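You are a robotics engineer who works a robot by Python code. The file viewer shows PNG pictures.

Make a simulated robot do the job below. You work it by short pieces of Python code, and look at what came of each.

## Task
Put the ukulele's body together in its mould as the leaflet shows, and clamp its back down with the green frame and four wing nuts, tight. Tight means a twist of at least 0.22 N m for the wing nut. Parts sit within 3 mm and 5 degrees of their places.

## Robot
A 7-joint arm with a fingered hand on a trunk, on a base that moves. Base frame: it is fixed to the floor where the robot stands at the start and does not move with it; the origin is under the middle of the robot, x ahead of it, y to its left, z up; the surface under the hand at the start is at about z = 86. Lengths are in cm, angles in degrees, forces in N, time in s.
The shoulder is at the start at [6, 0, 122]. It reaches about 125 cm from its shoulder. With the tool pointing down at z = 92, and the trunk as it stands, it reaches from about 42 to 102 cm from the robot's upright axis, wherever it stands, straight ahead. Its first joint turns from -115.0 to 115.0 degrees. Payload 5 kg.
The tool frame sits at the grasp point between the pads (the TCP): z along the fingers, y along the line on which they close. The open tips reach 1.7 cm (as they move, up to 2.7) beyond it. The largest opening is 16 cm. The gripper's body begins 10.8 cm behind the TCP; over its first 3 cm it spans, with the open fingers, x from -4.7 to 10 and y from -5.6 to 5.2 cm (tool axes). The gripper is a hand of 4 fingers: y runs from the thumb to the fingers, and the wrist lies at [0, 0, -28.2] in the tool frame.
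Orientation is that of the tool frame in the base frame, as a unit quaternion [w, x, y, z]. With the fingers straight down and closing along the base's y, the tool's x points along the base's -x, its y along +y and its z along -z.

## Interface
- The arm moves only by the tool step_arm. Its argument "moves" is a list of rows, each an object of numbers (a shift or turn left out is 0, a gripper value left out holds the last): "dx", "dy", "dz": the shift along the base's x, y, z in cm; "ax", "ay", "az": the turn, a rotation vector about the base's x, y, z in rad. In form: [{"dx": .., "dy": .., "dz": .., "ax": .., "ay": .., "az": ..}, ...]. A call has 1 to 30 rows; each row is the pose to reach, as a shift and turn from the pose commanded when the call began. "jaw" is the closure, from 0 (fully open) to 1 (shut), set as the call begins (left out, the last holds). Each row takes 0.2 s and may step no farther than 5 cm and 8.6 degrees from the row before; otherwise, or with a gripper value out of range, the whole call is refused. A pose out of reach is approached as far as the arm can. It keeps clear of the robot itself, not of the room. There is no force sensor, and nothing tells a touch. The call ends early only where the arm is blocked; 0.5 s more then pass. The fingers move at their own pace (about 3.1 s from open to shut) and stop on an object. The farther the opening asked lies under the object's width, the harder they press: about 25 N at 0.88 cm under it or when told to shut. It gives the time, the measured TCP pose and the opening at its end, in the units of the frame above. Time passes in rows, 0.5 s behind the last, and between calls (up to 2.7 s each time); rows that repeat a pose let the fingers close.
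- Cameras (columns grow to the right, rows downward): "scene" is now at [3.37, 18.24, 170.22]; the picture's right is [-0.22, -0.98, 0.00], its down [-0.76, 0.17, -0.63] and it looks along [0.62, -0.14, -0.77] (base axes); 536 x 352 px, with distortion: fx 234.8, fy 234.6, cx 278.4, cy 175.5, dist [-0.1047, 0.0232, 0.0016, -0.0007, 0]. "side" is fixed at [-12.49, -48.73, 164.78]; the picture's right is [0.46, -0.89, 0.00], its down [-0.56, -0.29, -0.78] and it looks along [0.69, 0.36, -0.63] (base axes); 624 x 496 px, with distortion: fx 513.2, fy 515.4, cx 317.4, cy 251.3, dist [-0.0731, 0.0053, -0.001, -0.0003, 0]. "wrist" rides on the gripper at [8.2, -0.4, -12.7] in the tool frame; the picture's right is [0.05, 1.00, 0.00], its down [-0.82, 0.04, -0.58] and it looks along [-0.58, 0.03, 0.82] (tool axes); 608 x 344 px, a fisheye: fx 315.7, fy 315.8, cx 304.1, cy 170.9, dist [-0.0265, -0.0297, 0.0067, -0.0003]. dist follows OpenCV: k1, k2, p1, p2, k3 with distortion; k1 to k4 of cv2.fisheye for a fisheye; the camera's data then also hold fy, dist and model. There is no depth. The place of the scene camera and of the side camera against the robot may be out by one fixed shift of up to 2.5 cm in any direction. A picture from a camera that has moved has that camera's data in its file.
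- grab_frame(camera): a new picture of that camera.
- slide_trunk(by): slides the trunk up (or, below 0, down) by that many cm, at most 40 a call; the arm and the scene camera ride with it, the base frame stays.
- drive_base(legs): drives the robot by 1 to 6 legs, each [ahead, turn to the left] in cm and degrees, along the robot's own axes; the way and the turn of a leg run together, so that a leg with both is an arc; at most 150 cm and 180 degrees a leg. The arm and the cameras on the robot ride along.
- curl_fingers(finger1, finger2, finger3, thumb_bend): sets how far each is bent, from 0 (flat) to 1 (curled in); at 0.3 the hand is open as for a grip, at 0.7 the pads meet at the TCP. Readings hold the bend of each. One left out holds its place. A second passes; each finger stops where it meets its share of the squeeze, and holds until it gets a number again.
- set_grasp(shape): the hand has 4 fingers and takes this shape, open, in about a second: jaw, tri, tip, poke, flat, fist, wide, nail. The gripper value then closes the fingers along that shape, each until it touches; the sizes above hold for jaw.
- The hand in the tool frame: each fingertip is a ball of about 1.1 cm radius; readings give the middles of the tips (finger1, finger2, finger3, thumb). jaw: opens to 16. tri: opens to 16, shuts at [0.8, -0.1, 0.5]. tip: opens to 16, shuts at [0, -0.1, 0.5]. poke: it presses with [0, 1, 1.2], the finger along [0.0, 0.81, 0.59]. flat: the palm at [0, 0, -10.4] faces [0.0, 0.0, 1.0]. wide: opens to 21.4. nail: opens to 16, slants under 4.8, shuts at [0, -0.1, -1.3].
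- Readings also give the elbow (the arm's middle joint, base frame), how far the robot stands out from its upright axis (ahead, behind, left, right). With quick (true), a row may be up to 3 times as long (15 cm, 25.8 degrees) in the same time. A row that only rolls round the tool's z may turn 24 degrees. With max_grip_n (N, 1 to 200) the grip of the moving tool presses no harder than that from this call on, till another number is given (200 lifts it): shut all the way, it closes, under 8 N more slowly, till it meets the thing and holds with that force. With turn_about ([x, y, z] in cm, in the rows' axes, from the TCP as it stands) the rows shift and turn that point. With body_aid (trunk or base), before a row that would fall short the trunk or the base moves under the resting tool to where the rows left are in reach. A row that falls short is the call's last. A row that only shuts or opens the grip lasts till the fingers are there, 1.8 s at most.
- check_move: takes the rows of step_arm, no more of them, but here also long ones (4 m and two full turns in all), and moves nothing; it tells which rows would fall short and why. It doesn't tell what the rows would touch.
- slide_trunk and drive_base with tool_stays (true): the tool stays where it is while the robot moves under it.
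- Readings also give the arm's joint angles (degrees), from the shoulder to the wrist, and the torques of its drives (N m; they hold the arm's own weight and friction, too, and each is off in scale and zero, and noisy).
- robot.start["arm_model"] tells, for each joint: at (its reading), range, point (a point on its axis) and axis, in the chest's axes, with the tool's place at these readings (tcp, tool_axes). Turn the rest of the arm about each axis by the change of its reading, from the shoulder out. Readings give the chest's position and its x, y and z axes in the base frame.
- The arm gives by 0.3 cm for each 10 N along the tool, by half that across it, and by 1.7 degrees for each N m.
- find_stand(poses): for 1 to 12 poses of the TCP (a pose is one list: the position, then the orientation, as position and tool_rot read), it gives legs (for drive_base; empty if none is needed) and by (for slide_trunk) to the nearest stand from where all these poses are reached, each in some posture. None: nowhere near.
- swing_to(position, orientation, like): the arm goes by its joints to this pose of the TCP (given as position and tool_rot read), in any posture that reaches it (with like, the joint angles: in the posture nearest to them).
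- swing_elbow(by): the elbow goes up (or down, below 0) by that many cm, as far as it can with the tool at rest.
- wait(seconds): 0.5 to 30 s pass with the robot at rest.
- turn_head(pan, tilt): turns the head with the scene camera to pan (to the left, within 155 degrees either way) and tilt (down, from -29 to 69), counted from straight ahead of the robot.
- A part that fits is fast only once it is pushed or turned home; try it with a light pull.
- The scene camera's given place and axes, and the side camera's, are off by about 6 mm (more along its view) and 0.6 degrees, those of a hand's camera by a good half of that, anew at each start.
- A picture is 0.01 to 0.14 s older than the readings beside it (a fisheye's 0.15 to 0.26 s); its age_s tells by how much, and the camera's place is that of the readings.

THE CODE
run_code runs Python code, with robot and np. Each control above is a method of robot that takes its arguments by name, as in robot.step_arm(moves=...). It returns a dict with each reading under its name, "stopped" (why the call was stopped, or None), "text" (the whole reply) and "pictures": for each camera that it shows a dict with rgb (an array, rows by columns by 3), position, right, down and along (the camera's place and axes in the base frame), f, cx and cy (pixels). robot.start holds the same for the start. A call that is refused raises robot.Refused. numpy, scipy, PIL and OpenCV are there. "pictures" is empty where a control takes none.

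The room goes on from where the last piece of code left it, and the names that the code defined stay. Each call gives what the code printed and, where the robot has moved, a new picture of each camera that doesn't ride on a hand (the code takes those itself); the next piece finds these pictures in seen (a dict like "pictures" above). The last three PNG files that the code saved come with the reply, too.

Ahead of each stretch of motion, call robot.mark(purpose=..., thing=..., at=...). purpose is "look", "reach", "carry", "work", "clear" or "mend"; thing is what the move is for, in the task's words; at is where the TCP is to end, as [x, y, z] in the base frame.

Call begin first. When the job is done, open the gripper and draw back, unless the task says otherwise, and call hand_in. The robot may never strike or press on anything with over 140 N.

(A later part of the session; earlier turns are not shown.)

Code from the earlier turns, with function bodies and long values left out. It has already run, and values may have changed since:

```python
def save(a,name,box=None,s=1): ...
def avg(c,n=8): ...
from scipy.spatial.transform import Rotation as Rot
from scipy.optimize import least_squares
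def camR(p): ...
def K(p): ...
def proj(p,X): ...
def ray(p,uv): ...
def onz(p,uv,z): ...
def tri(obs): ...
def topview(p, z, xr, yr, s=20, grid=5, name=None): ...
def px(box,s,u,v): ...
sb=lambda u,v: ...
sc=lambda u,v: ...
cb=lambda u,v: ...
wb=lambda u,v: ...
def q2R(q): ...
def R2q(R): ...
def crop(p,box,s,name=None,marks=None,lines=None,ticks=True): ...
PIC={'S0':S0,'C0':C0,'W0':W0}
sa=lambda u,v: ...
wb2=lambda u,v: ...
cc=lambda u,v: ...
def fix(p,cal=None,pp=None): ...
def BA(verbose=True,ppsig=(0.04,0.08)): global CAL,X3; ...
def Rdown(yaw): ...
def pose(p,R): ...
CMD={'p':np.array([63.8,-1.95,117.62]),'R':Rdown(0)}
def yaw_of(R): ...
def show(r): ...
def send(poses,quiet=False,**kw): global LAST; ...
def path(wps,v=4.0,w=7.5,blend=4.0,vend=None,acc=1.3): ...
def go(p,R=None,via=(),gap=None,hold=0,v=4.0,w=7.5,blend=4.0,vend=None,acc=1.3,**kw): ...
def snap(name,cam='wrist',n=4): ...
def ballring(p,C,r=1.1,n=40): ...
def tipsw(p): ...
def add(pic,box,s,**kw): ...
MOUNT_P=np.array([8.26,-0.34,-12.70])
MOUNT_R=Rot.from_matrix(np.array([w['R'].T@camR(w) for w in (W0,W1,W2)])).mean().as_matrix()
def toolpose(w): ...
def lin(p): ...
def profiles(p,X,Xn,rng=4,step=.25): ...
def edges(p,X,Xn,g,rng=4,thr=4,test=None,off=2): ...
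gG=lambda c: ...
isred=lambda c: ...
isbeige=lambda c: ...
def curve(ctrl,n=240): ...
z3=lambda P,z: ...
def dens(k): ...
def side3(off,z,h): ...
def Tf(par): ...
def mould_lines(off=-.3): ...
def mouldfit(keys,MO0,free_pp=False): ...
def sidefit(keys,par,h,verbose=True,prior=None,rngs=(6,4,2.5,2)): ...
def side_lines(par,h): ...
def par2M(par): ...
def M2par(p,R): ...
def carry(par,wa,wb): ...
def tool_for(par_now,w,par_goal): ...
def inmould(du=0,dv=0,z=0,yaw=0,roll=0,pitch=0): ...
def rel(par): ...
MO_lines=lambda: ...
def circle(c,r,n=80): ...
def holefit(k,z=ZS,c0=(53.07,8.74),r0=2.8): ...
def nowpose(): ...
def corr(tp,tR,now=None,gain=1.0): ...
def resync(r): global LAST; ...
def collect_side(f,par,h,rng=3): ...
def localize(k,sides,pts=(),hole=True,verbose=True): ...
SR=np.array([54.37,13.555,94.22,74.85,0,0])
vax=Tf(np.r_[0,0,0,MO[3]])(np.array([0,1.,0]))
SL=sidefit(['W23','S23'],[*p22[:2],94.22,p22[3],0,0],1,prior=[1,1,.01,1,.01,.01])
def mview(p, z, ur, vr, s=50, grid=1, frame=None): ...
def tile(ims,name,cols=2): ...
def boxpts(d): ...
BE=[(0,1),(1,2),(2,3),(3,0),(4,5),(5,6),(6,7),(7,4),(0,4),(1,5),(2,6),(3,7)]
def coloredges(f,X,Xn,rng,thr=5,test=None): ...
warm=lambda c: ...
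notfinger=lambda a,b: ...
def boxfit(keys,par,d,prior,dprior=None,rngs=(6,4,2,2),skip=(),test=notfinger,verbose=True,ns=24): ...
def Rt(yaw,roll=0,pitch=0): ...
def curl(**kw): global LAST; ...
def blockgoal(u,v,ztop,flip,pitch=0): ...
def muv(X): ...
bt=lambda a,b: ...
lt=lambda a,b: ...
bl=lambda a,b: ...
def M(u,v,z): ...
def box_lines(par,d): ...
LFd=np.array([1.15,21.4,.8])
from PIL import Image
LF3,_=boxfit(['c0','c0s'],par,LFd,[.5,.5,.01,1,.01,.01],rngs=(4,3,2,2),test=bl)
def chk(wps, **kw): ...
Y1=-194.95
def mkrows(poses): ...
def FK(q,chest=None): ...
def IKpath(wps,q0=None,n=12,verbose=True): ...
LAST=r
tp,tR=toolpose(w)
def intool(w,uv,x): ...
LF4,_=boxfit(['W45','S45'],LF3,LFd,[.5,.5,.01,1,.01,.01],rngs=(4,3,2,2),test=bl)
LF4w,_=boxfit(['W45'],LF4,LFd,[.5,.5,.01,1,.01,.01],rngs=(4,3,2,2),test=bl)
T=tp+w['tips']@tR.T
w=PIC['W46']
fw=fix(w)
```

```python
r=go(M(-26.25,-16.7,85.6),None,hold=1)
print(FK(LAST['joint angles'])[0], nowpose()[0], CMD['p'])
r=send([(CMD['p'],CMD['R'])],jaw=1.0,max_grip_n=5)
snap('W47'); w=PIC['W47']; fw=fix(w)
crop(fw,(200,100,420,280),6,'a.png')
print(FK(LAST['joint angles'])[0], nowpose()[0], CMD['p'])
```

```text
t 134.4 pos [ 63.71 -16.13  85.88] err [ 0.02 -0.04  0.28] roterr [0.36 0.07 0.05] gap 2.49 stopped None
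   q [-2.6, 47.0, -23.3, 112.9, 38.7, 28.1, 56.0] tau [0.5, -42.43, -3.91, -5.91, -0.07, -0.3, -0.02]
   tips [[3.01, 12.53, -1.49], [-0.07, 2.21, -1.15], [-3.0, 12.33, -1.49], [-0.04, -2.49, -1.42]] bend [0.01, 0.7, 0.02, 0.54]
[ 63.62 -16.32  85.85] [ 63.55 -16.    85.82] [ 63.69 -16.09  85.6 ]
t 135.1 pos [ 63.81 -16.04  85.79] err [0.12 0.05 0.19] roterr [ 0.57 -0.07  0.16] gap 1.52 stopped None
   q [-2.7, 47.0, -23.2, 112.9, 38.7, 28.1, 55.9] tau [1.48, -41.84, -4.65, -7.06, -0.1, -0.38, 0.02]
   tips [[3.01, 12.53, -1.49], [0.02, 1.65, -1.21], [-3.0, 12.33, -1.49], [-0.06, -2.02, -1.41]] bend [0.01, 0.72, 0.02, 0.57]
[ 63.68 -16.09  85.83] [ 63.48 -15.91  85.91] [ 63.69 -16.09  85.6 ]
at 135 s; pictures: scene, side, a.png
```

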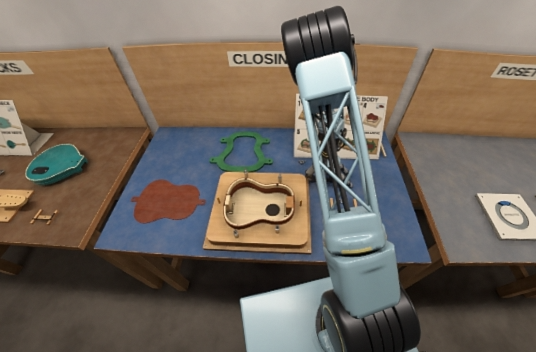

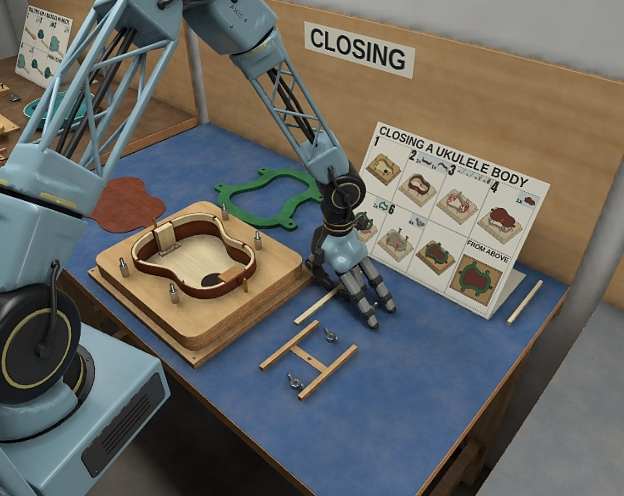

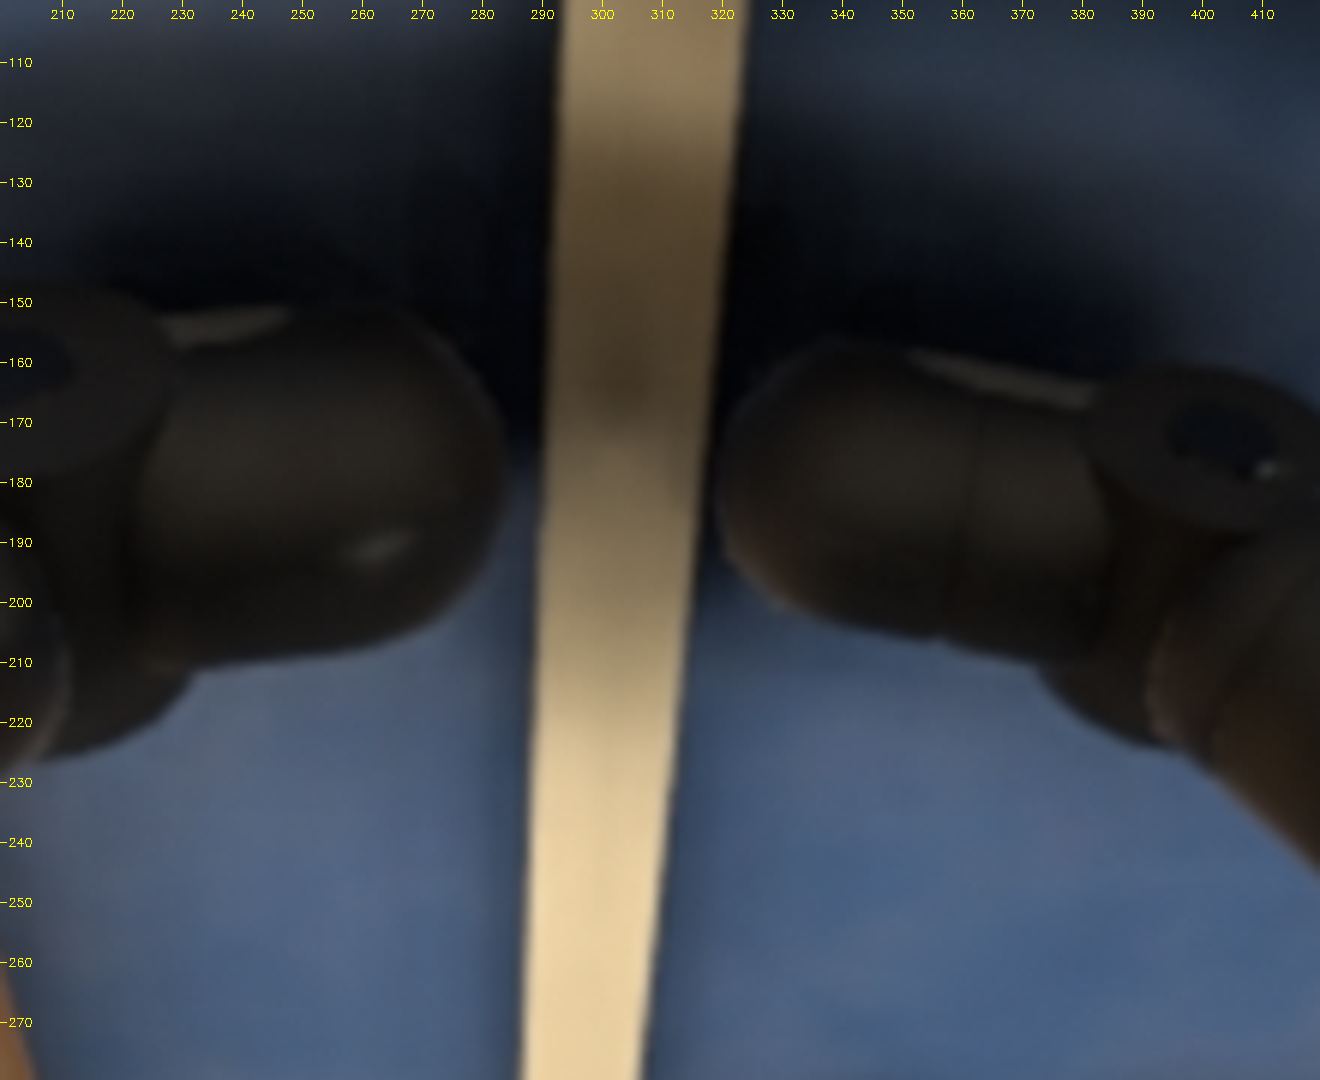

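```python
r=send([(CMD['p']+[0,0,.1],CMD['R'])]*3)
snap('W48'); w=PIC['W48']; fw=fix(w)
crop(fw,(200,100,420,280),6,'a.png')
print(FK(LAST['joint angles'])[0], nowpose()[0], CMD['p'])
```

```text
t 136.3 pos [ 63.63 -16.34  85.88] err [-0.06 -0.25  0.18] roterr [-0.68  0.09  0.05] gap 0.67 stopped None
   q [-3.9, 47.1, -24.3, 112.9, 38.1, 28.0, 57.0] tau [-2.02, -41.46, -1.34, -6.4, 0.41, 0.38, 0.1]
   tips [[2.99, 11.63, -0.85], [0.0, 1.16, -1.22], [-3.02, 11.63, -0.78], [0.04, -1.69, -1.4]] bend [0.09, 0.74, 0.09, 0.58]
[ 63.68 -16.31  86.01] [ 63.63 -16.18  86.01] [ 63.69 -16.09  85.7 ]
at 136 s; pictures: scene, side, a.png
```

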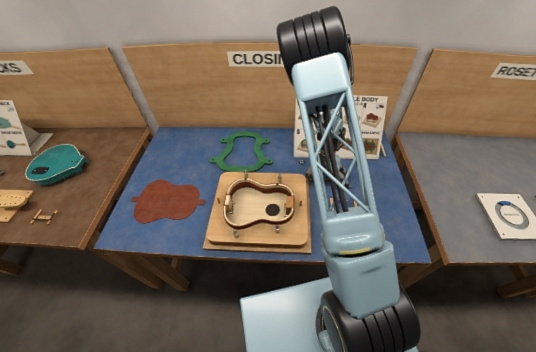

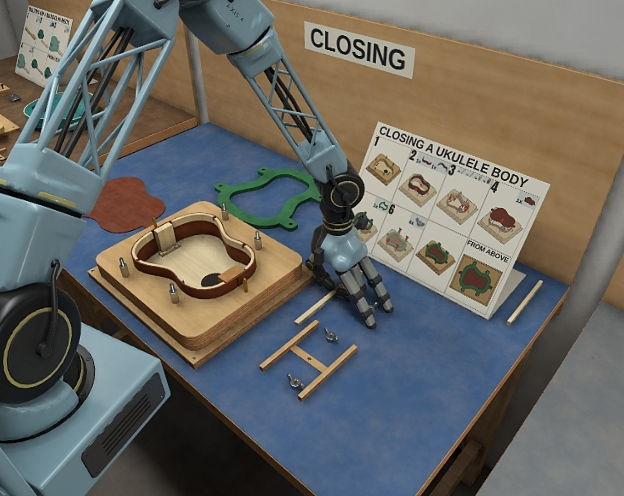

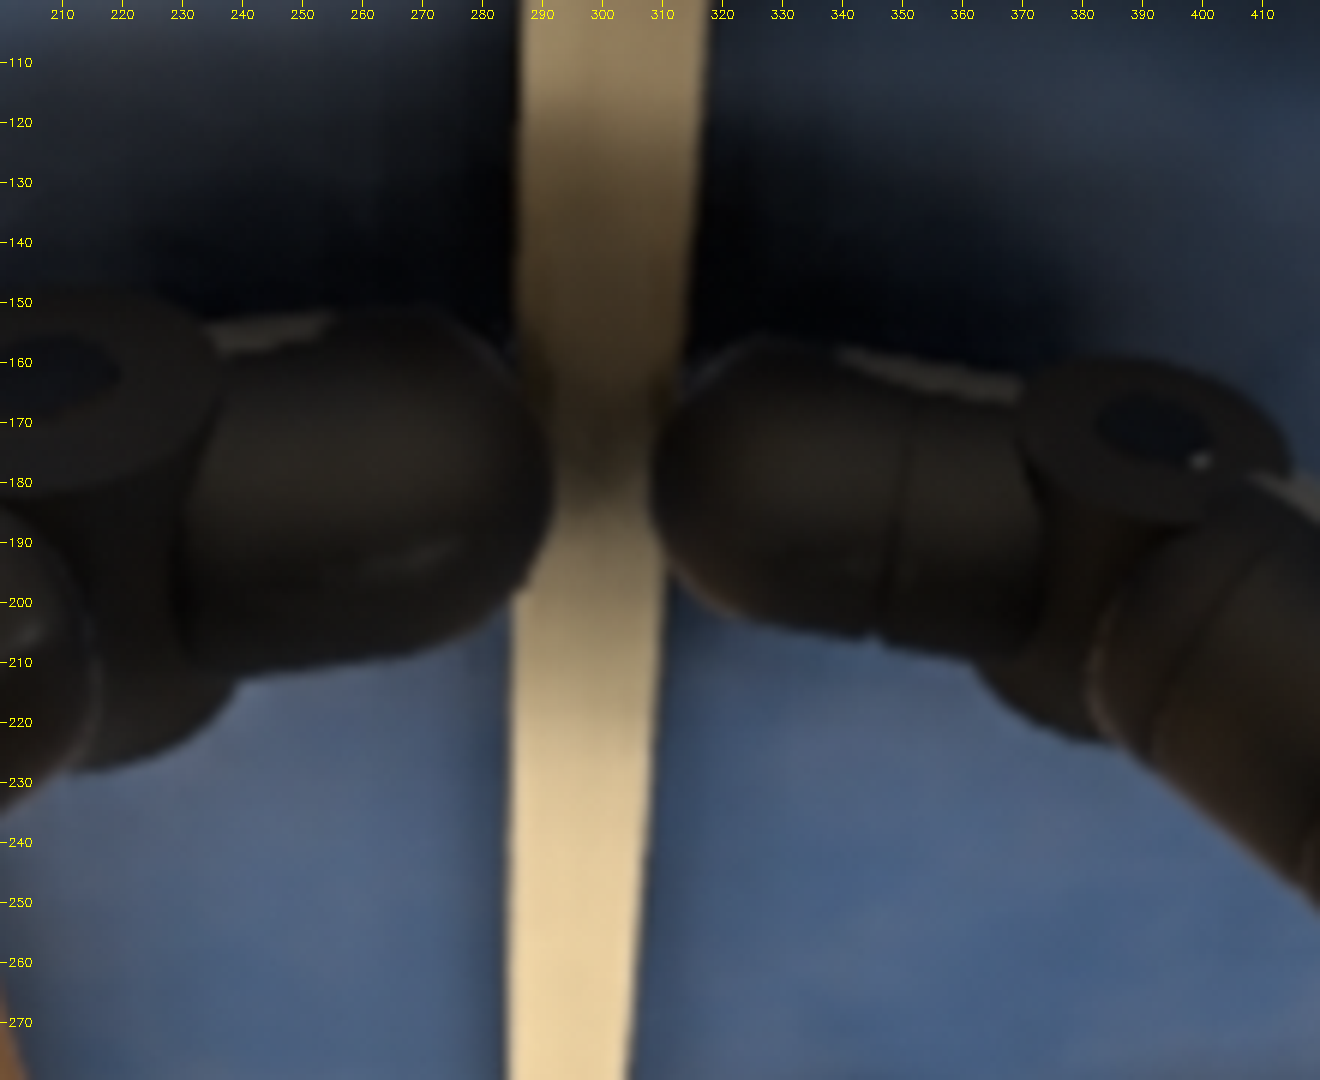

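```python
robot.mark(purpose="carry",thing="long brace",at=M(-4,-2,94.8).tolist())
p0=CMD['p'].copy()
ps=[(p0+[0,0,z],CMD['R']) for z in (0.6,1.4,2.2,3.2,4.6,6.4,8.4,10.0,11.0,11.3,11.3,11.3)]
r=send(ps)
snap('W49'); snap('S49','side'); w=PIC['W49']; fw=fix(w)
Image.fromarray(w['rgb']).resize((1216,688),Image.LANCZOS).save('a.png')
crop(fix(PIC['S49']),(260,150,420,310),6,'b.png')
```

```text
t 138.9 pos [ 63.65 -16.07  96.85] err [-0.04  0.02 -0.15] roterr [ 0.23 -0.03  0.05] gap 0.54 stopped None
   q [-8.9, 37.4, -31.3, 113.6, 31.4, 37.7, 62.3] tau [0.38, -40.7, -4.98, -10.91, -0.1, -0.12, 0.07]
   tips [[3.03, 9.99, 0.14], [-0.05, 1.09, -1.17], [-3.03, 10.04, 0.2], [0.04, -1.69, -1.4]] bend [0.22, 0.74, 0.22, 0.59]
at 139 s; pictures: scene, side, a.png, b.png
```

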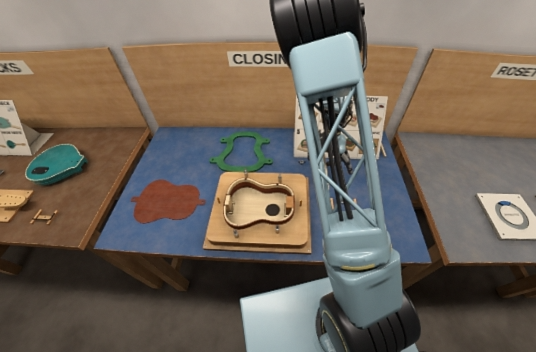

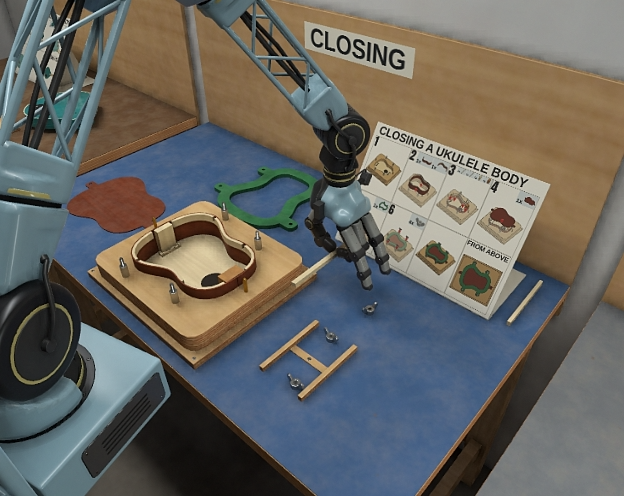

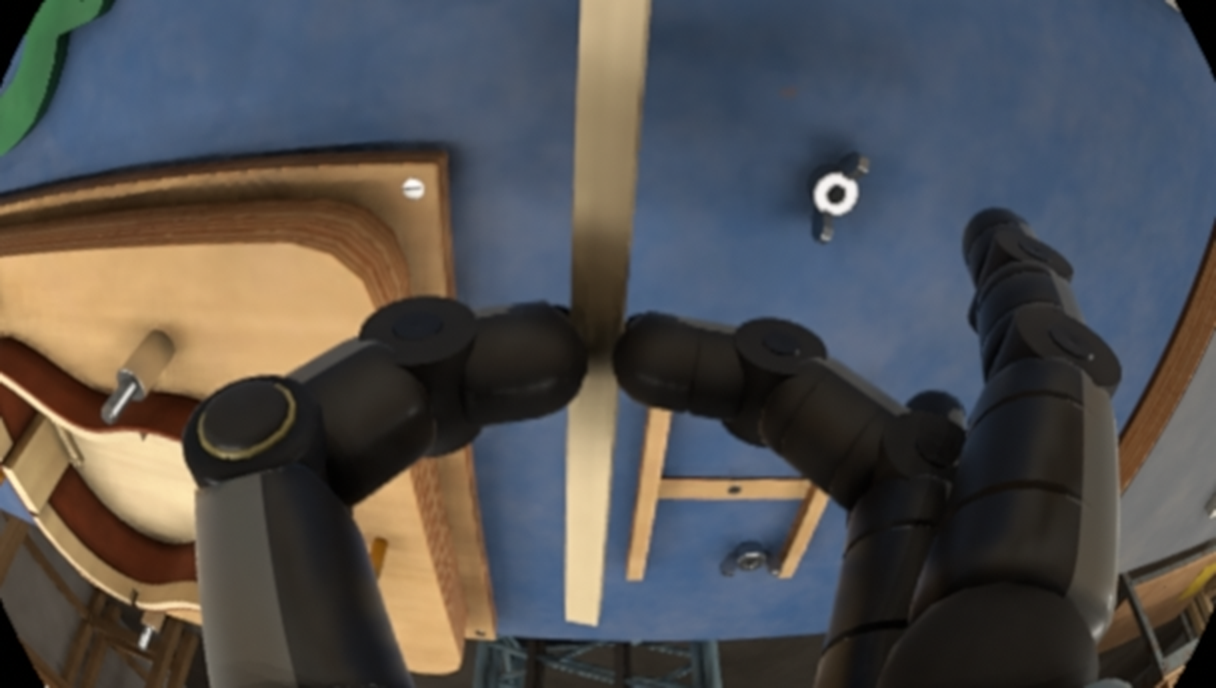

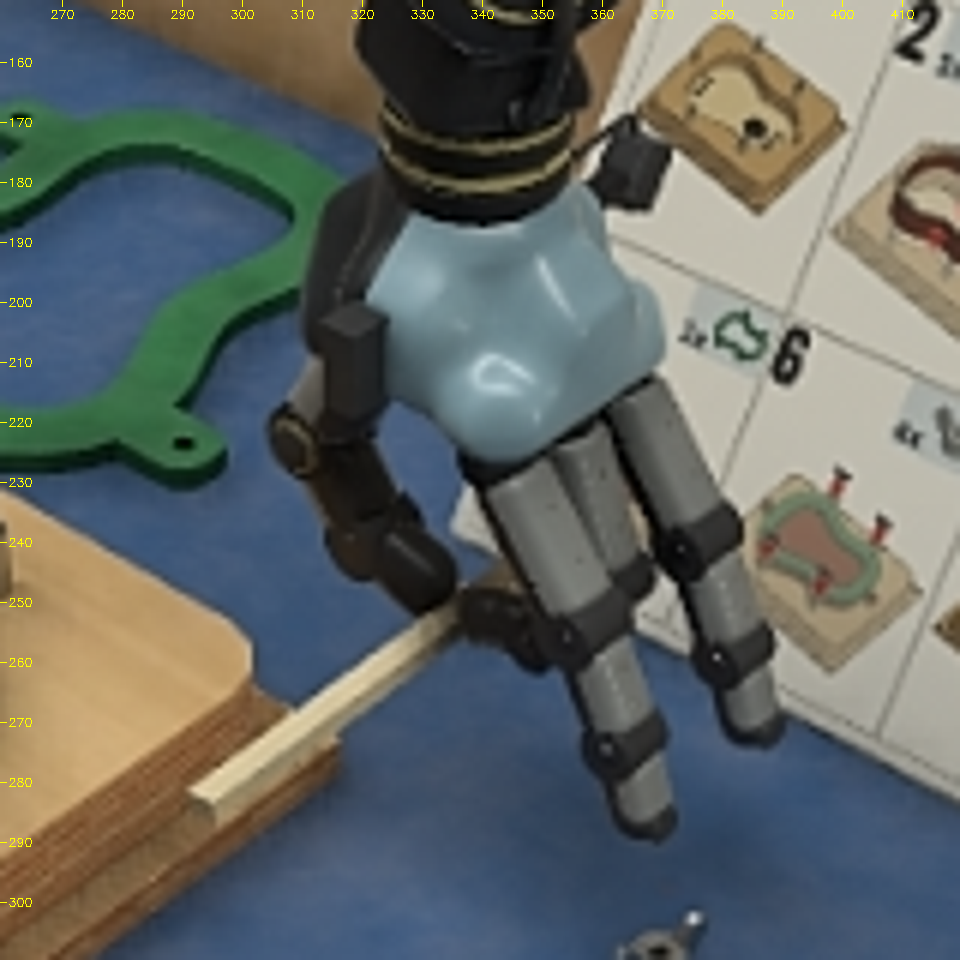

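```python
print(BE)
w=PIC['W49']; fw=fix(w)
a=crop(fw,(265,0,345,90),9); b=crop(fw,(265,235,325,325),9); c=crop(fix(PIC['S49']),(280,240,345,300),13)
tile([a,b,c],'a.png',cols=2)
```

```text
[(0, 1), (1, 2), (2, 3), (3, 0), (4, 5), (5, 6), (6, 7), (7, 4), (0, 4), (1, 5), (2, 6), (3, 7)]
at 139 s; pictures: a.png
```

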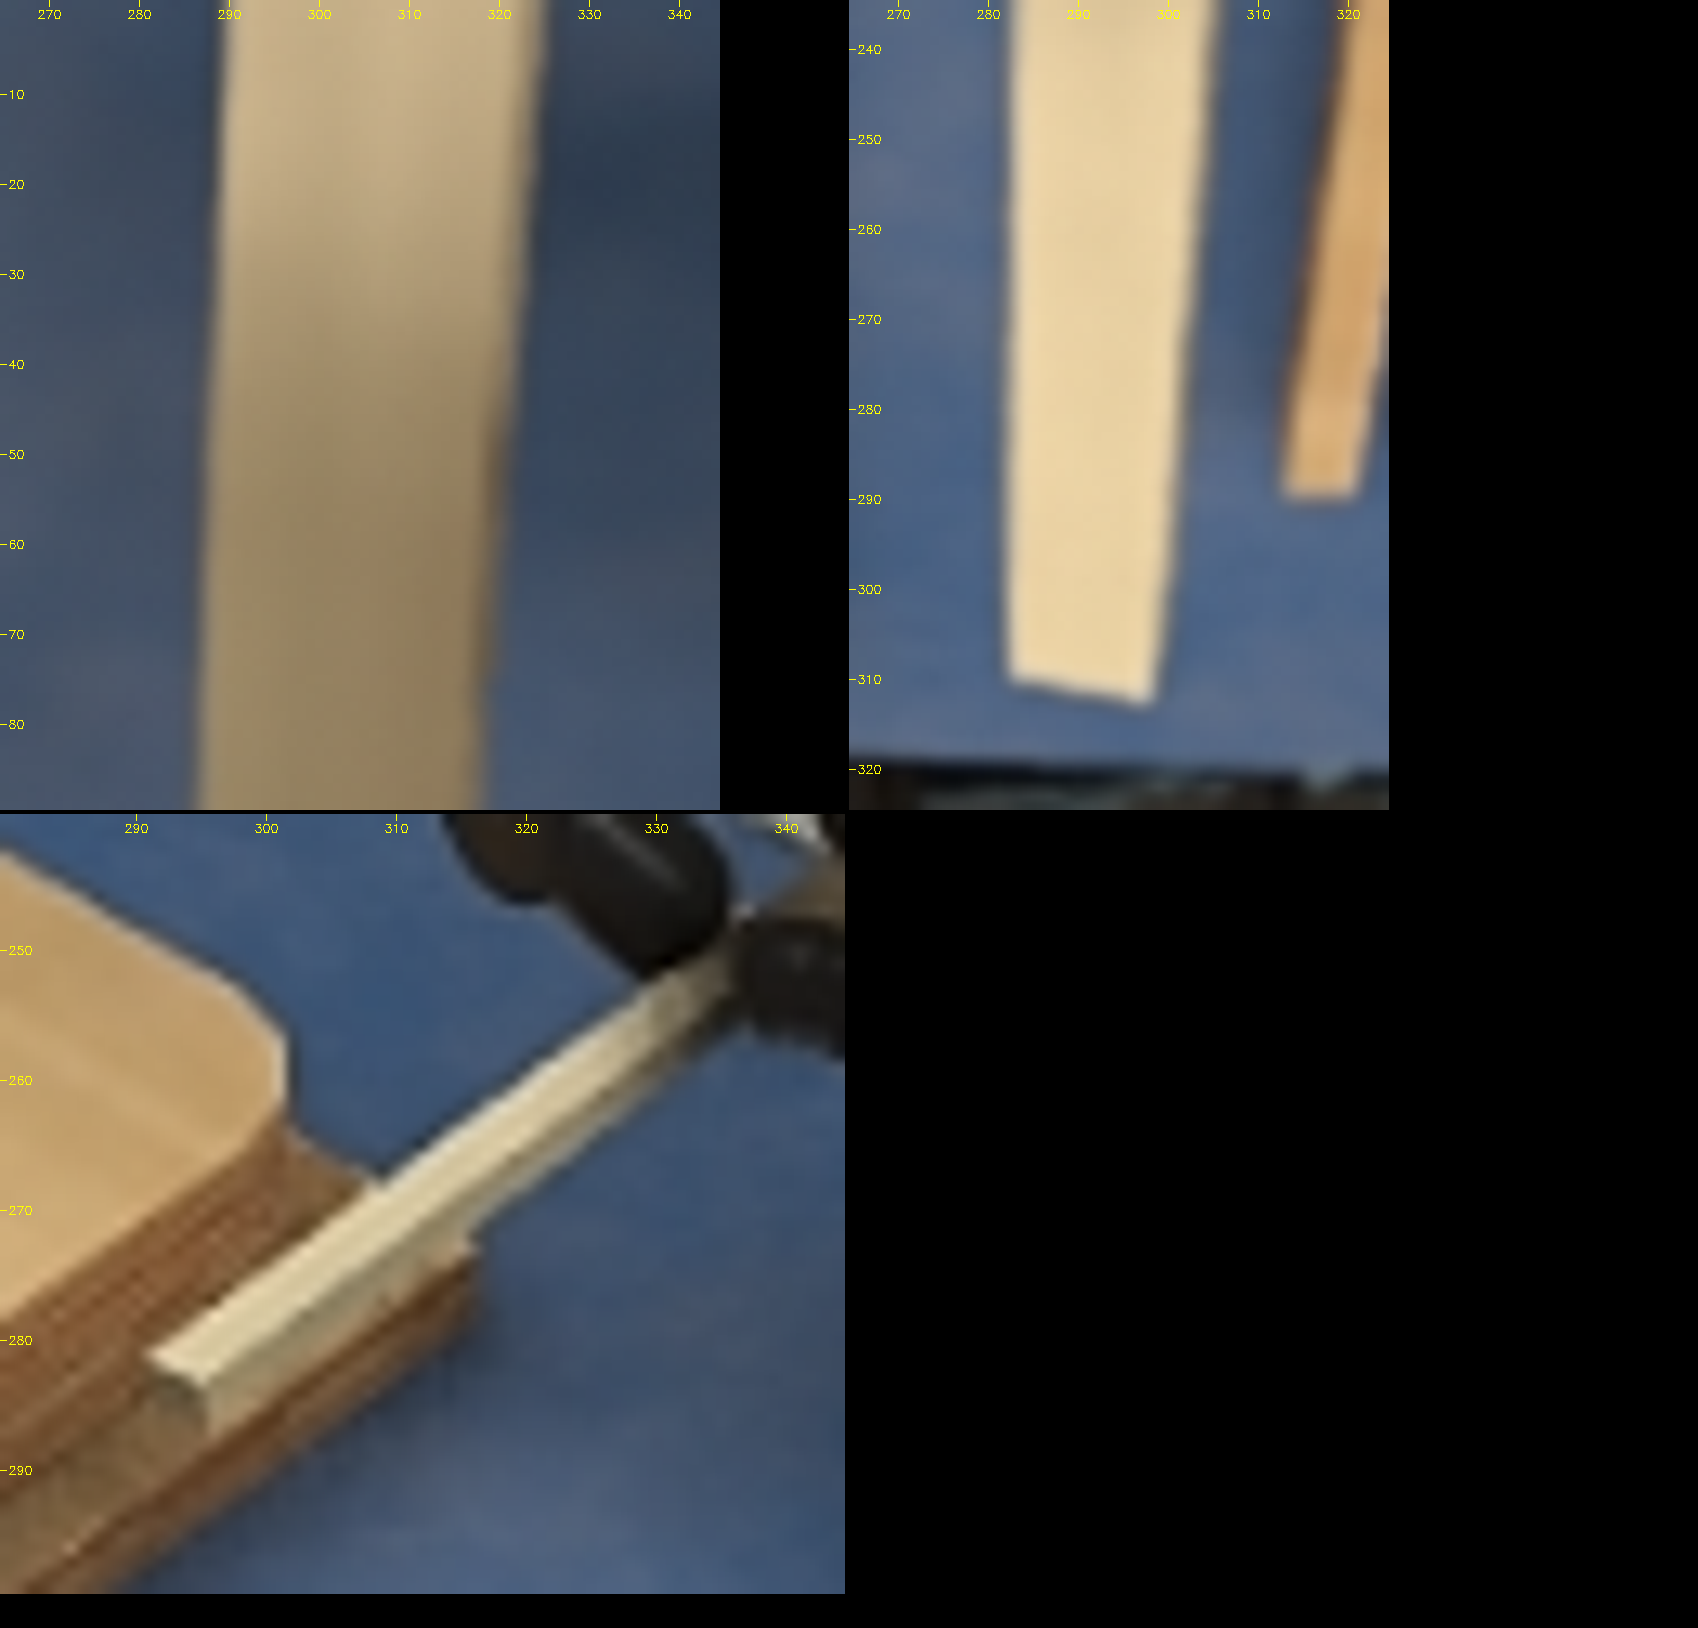

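```python
LF0=LF4w.copy(); LF0[:3]+=0.45*vax
w46=PIC['W47']
g=carry(LF0,PIC['W48'],PIC['W49']); g[5]=7
print(rel(g))
H1,_=boxfit(['W49','S49'],g,LFd,[.5,.5,.4,2,4,6],rngs=(8,6,4,3,2,2),test=bl,ns=40); print(rel(H1))
tp,tR=toolpose(PIC['W49']); p,R=par2M(H1); print('in tool',tR.T@(p-tp), tR.T@R)
L=box_lines(H1,LFd); fw=fix(PIC['W49'])
a=crop(fw,(265,0,345,90),9,lines=L); b=crop(fw,(265,235,325,325),9,lines=L); c=crop(fix(PIC['S49']),(280,240,345,300),13,lines=L)
tile([a,b,c],'a.png',cols=2)
```

```text
[-25.93 -14.51   5.98   0.48   0.04   7.  ]
['W49', 'S49'] [62.3, -14.931, 97.553, 76.931, 2.025, 58.673, 1.15, 21.4, 0.8] [('W49', 0, 1, 32, -0.2), ('W49', 3, 0, 22, 0.5), ('W49', 6, 7, 34, -0.3), ('W49', 3, 7, 28, -0.1), ('S49', 2, 3, 22, -0.0), ('S49', 3, 0, 40, 0.2), ('S49', 4, 5, 23, 0.5), ('S49', 5, 6, 18, -0.4), ('S49', 6, 7, 21, 0.1), ('S49', 7, 4, 23, 0.4), ('S49', 0, 4, 40, 0.2), ('S49', 3, 7, 8, -1.1)]
[-25.48 -15.06   5.78   1.88   2.03  58.67]
in tool [-1.51 -0.54 -0.62] [[-0.01 -1.    0.01]
 [-0.52 -0.   -0.86]
 [ 0.86 -0.02 -0.52]]
at 139 s; pictures: a.png
```

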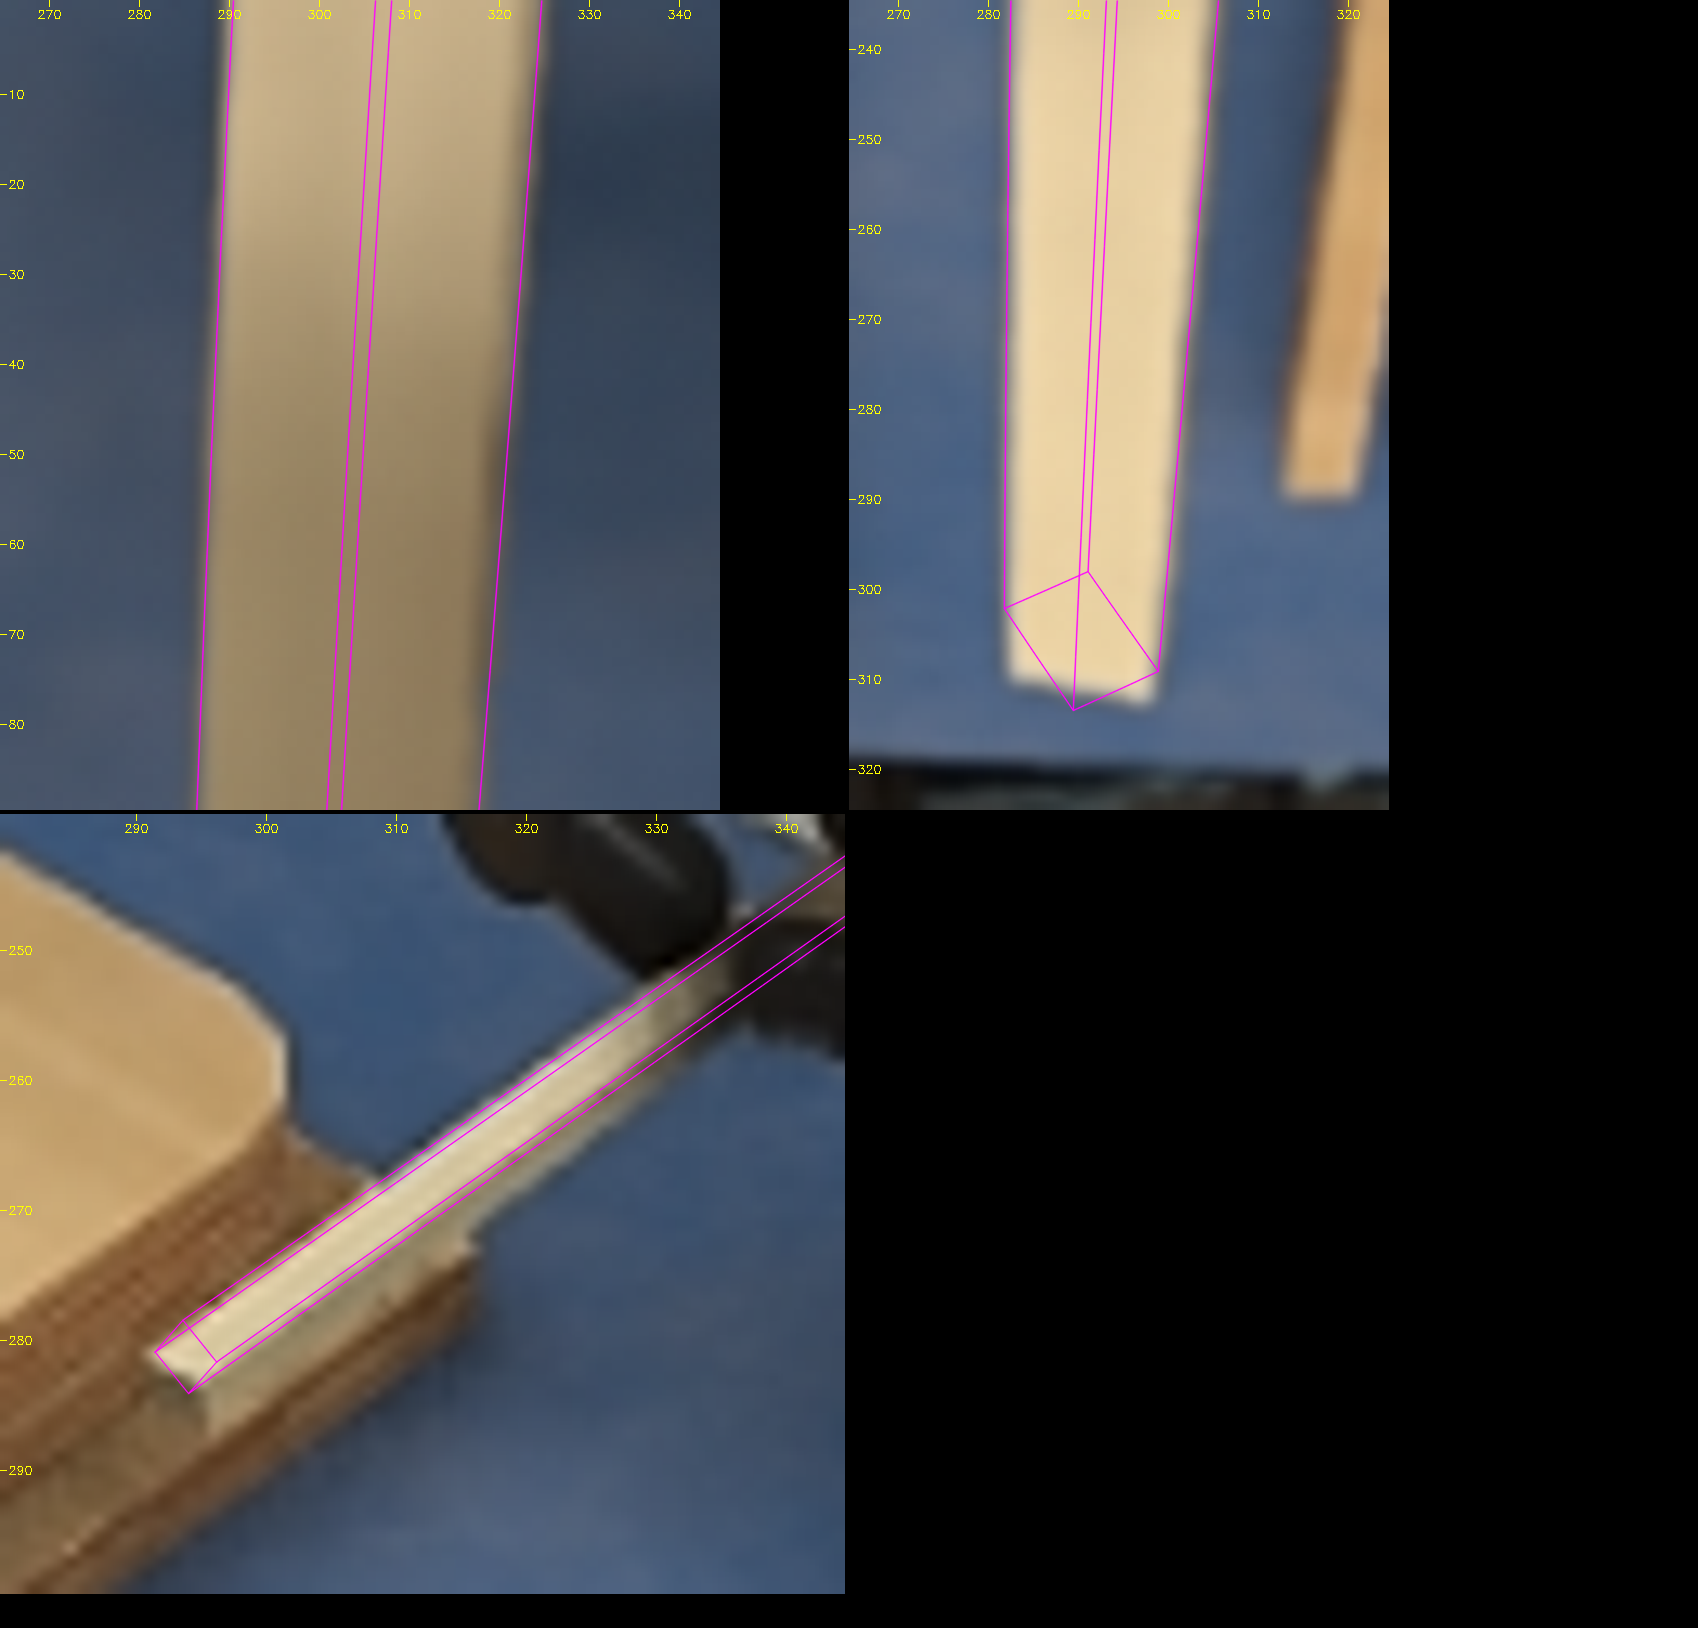

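```python
def manfit(par,d,corners,lines,prior,verbose=True):
    # corners: (key,idx,uv,sig); lines: (key,a,b,uv,sig)
    F={k:fix(PIC[k]) for k in {c[0] for c in corners}|{l[0] for l in lines}}
    t=np.linspace(-.05,1.05,400)[:,None]
    def res(v):
        P=Tf(v)(boxpts(d)); r=[]
        for k,i,uv,s in corners: r+=list((np.ravel(proj(F[k],P[i]))-uv)/s)
        for k,a,b,uv,s in lines:
            c=proj(F[k],P[a]*(1-t)+P[b]*t); j=np.argmin(np.linalg.norm(c-uv,axis=1)); j=min(j,len(c)-2); e=c[j+1]-c[j]; e/=np.linalg.norm(e)
            r.append((e[0]*(uv[1]-c[j][1])-e[1]*(uv[0]-c[j][0]))/s)
        return np.r_[r,(v-par)/prior]
    s=least_squares(res,par)
    if verbose: print(np.round(s.fun,1))
    return s.x
H1=manfit(g,[1.17,21.4,.8],[('W49',0,(282.6,310.2),.3),('W49',3,(298.4,312.7),.3),('S49',0,(291.2,281.2),.7),('S49',3,(295.3,283.4),.7),('S49',7,(295.8,287),.7)],
 [('W49',0,1,(290.2,5),.5),('W49',0,1,(286.6,85),.5),('W49',6,7,(325,5),.7),('W49',6,7,(318.5,85),.7),('W49',0,1,(282.7,240),.5),('W49',2,3,(304.8,240),.7),('S49',2,3,(325,261.3),.7)],np.array([.5,.5,.4,2,4,10]))
print(rel(H1)); tp,tR=toolpose(PIC['W49']); p,R=par2M(H1); print('in tool',tR.T@(p-tp), tR.T@R)
L=box_lines(H1,LFd); fw=fix(PIC['W49'])
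a=crop(fw,(265,0,345,90),9,lines=L); b=crop(fw,(265,235,325,325),9,lines=L); c=crop(fix(PIC['S49']),(280,240,345,300),13,lines=L)
tile([a,b,c],'a.png',cols=2)
```

```text
[ 0.8 -0.3 -0.4 -0.2 -1.7 -0.8 -1.4 -1.  -1.3 -1.4  0.1 -0.5 -0.6 -0.  -1.2 -0.5 -1.5  0.2  0.2  0.2 -0.1 -0.1  0.1]
[-25.83 -14.58   6.08   0.29  -0.35   8.45]
in tool [-2.   -0.19 -0.92] [[ 0.   -1.   -0.01]
 [-0.99  0.   -0.15]
 [ 0.15  0.01 -0.99]]
at 139 s; pictures: a.png
```

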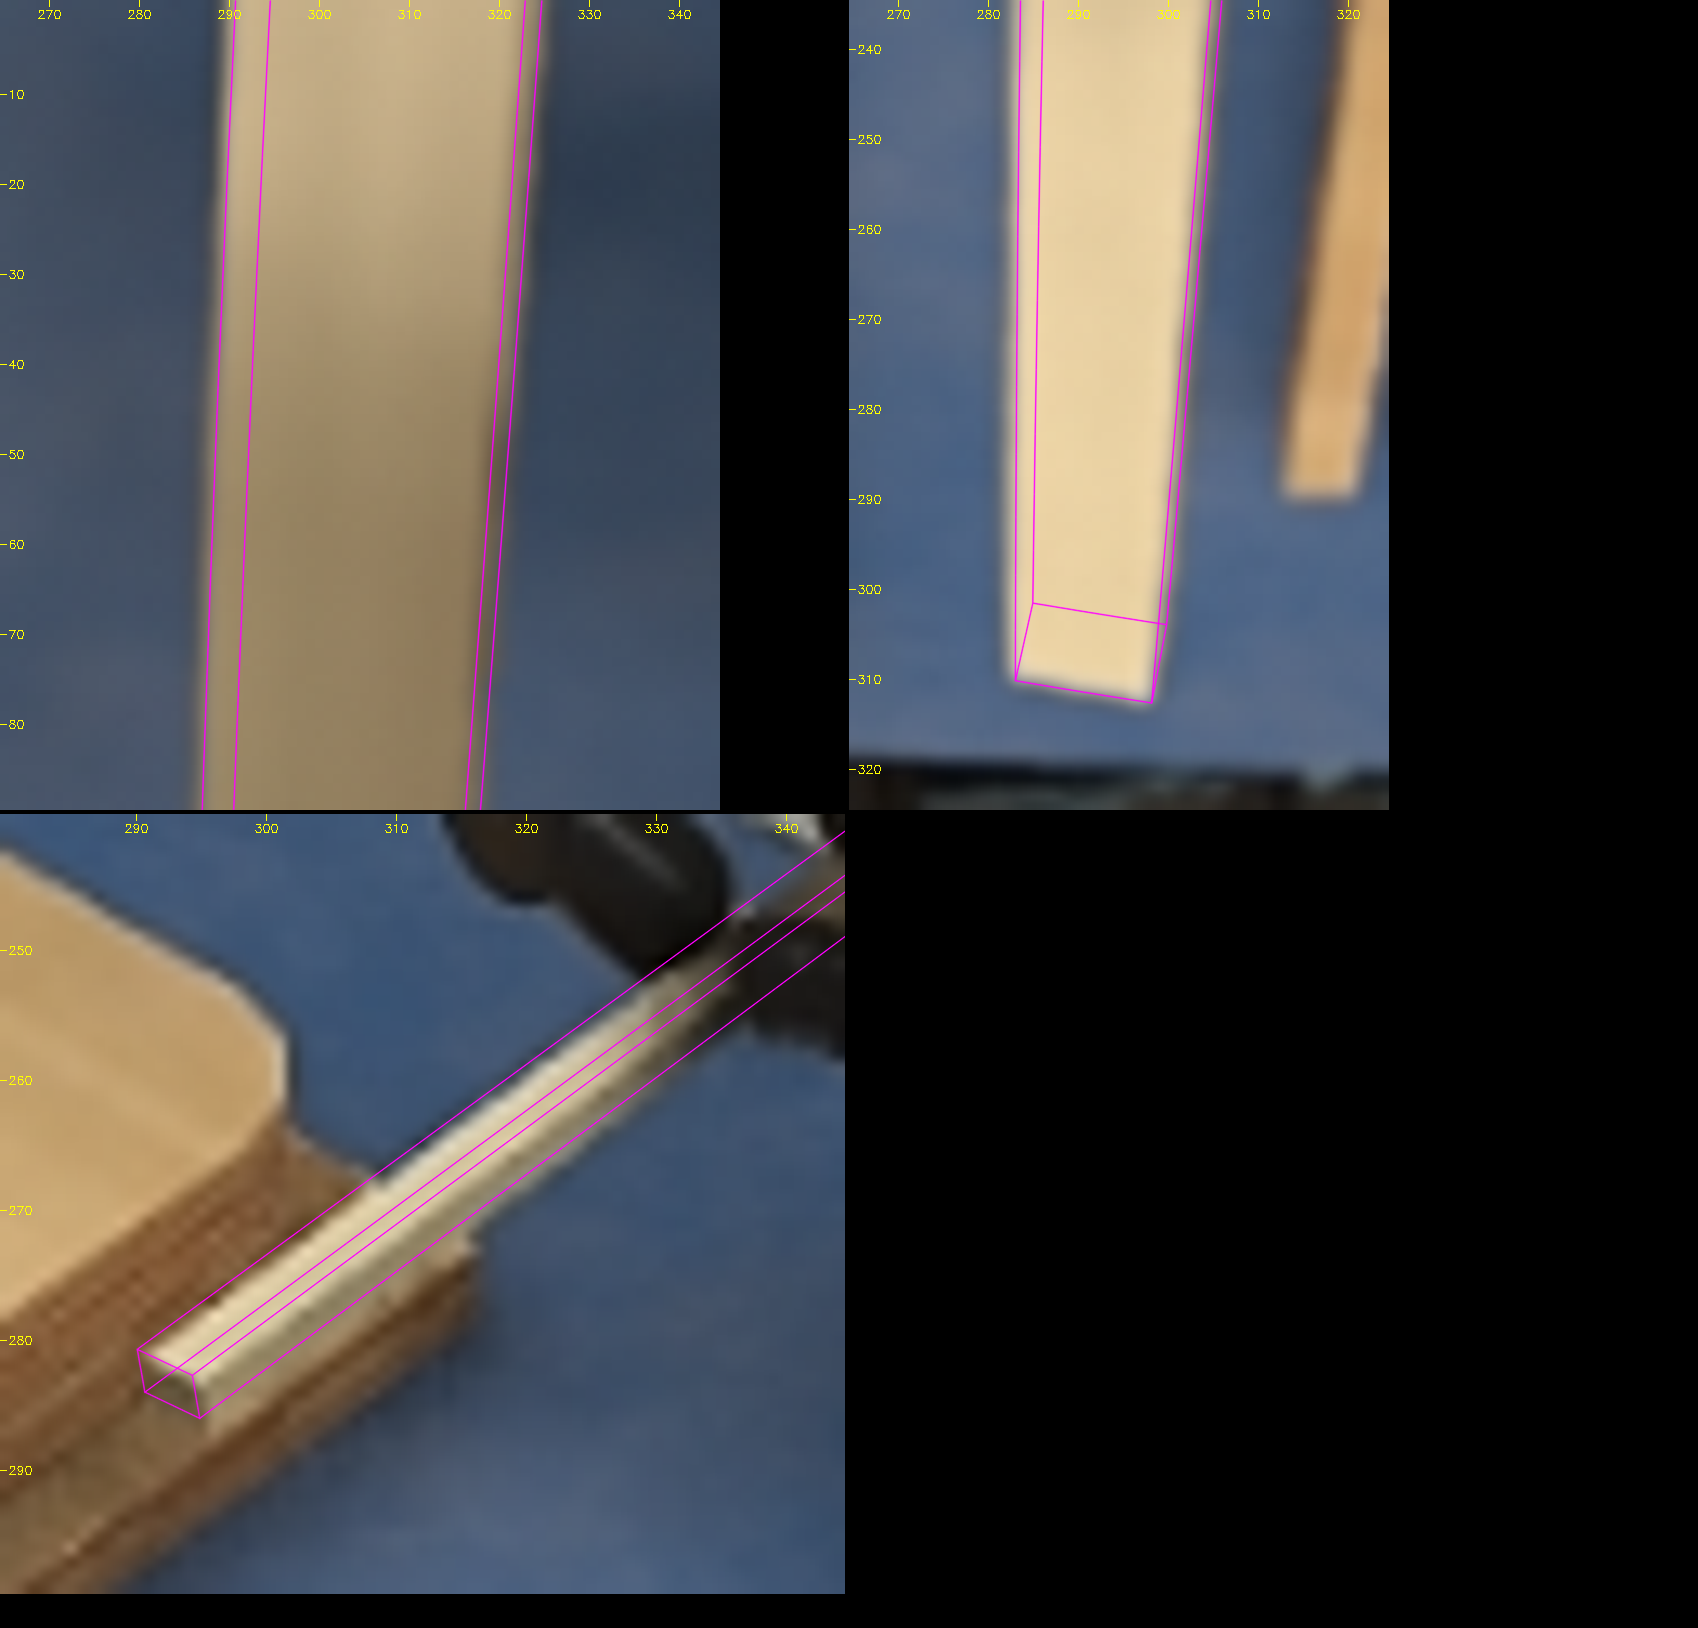

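```python
HD=[1.2,21.4,.8]
def goal_tilt(u,v,zlow,b):
    g=inmould(u,v,0,0,0,b); P=Tf(g)(boxpts(HD)); g[2]=zlow-P[:,2].min(); return g
G1=goal_tilt(-3.3,0,95.2,73.5); tp,tR=tool_for(H1,PIC['W49'],G1); print(muv(tp),tR[:,2], np.degrees(Rot.from_matrix(tR@Rt(Y1,-65).T).as_rotvec()))
via=[(M(-24,-14.5,102),Rt(Y1,-8)),(M(-10,-5,104.5),Rt(Y1,-50)),(tp+[0,0,6],tR)]
chk(via+[(tp,tR)])
robot.mark(purpose="mend",thing="long brace (stand it upright on the sides)",at=(tp-[0,0,1.1]).tolist())
r=go(tp,tR,via=via,v=3.2,w=6,blend=4,vend=.6,hold=2)
snap('W50'); snap('S50','side'); snap('C50','scene'); w=PIC['W50']
H2=carry(H1,PIC['W49'],w); print(rel(H2), Tf(H2)(boxpts(HD))[:,2].round(2))
L=box_lines(H2,HD)
crop(fix(w),(0,0,608,344),2.6,'a.png',lines=L+side_lines(SR,-1)+side_lines(SL,1))
crop(fix(PIC['S50']),(90,170,300,330),6,'b.png',lines=L)
```

```text
[-4.23 -1.99 95.78] [-0.24 -0.87 -0.42] [ 0.14  0.14 -0.42]
5 every row is in reach
fingertips at the last pose, as now bent (base frame): [[56.9, 3.9, 104.7], [55.3, 9.6, 97.3], [51.1, 5.5, 104.8], [55.7, 10.9, 94.8]]
t 142.8 pos [55.04  8.99 95.82] err [-0.12  0.02  0.04] roterr [0.27 0.13 0.05] gap 0.53 stopped None
   q [-62.9, 64.8, -43.6, 103.0, -7.6, 69.7, 133.4] tau [0.28, -47.63, -12.35, -3.82, -1.15, 0.98, 0.1]
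   tips [[3.03, 9.99, 0.14], [-0.05, 1.09, -1.17], [-3.03, 10.04, 0.2], [0.04, -1.69, -1.4]] bend [0.22, 0.74, 0.22, 0.59]
[-3.33  0.27  4.15  0.   -0.14 73.3 ] [95.34 95.35 96.5  96.49 95.11 95.12 96.27 96.26]
at 143 s; pictures: scene, side, a.png, b.png
```

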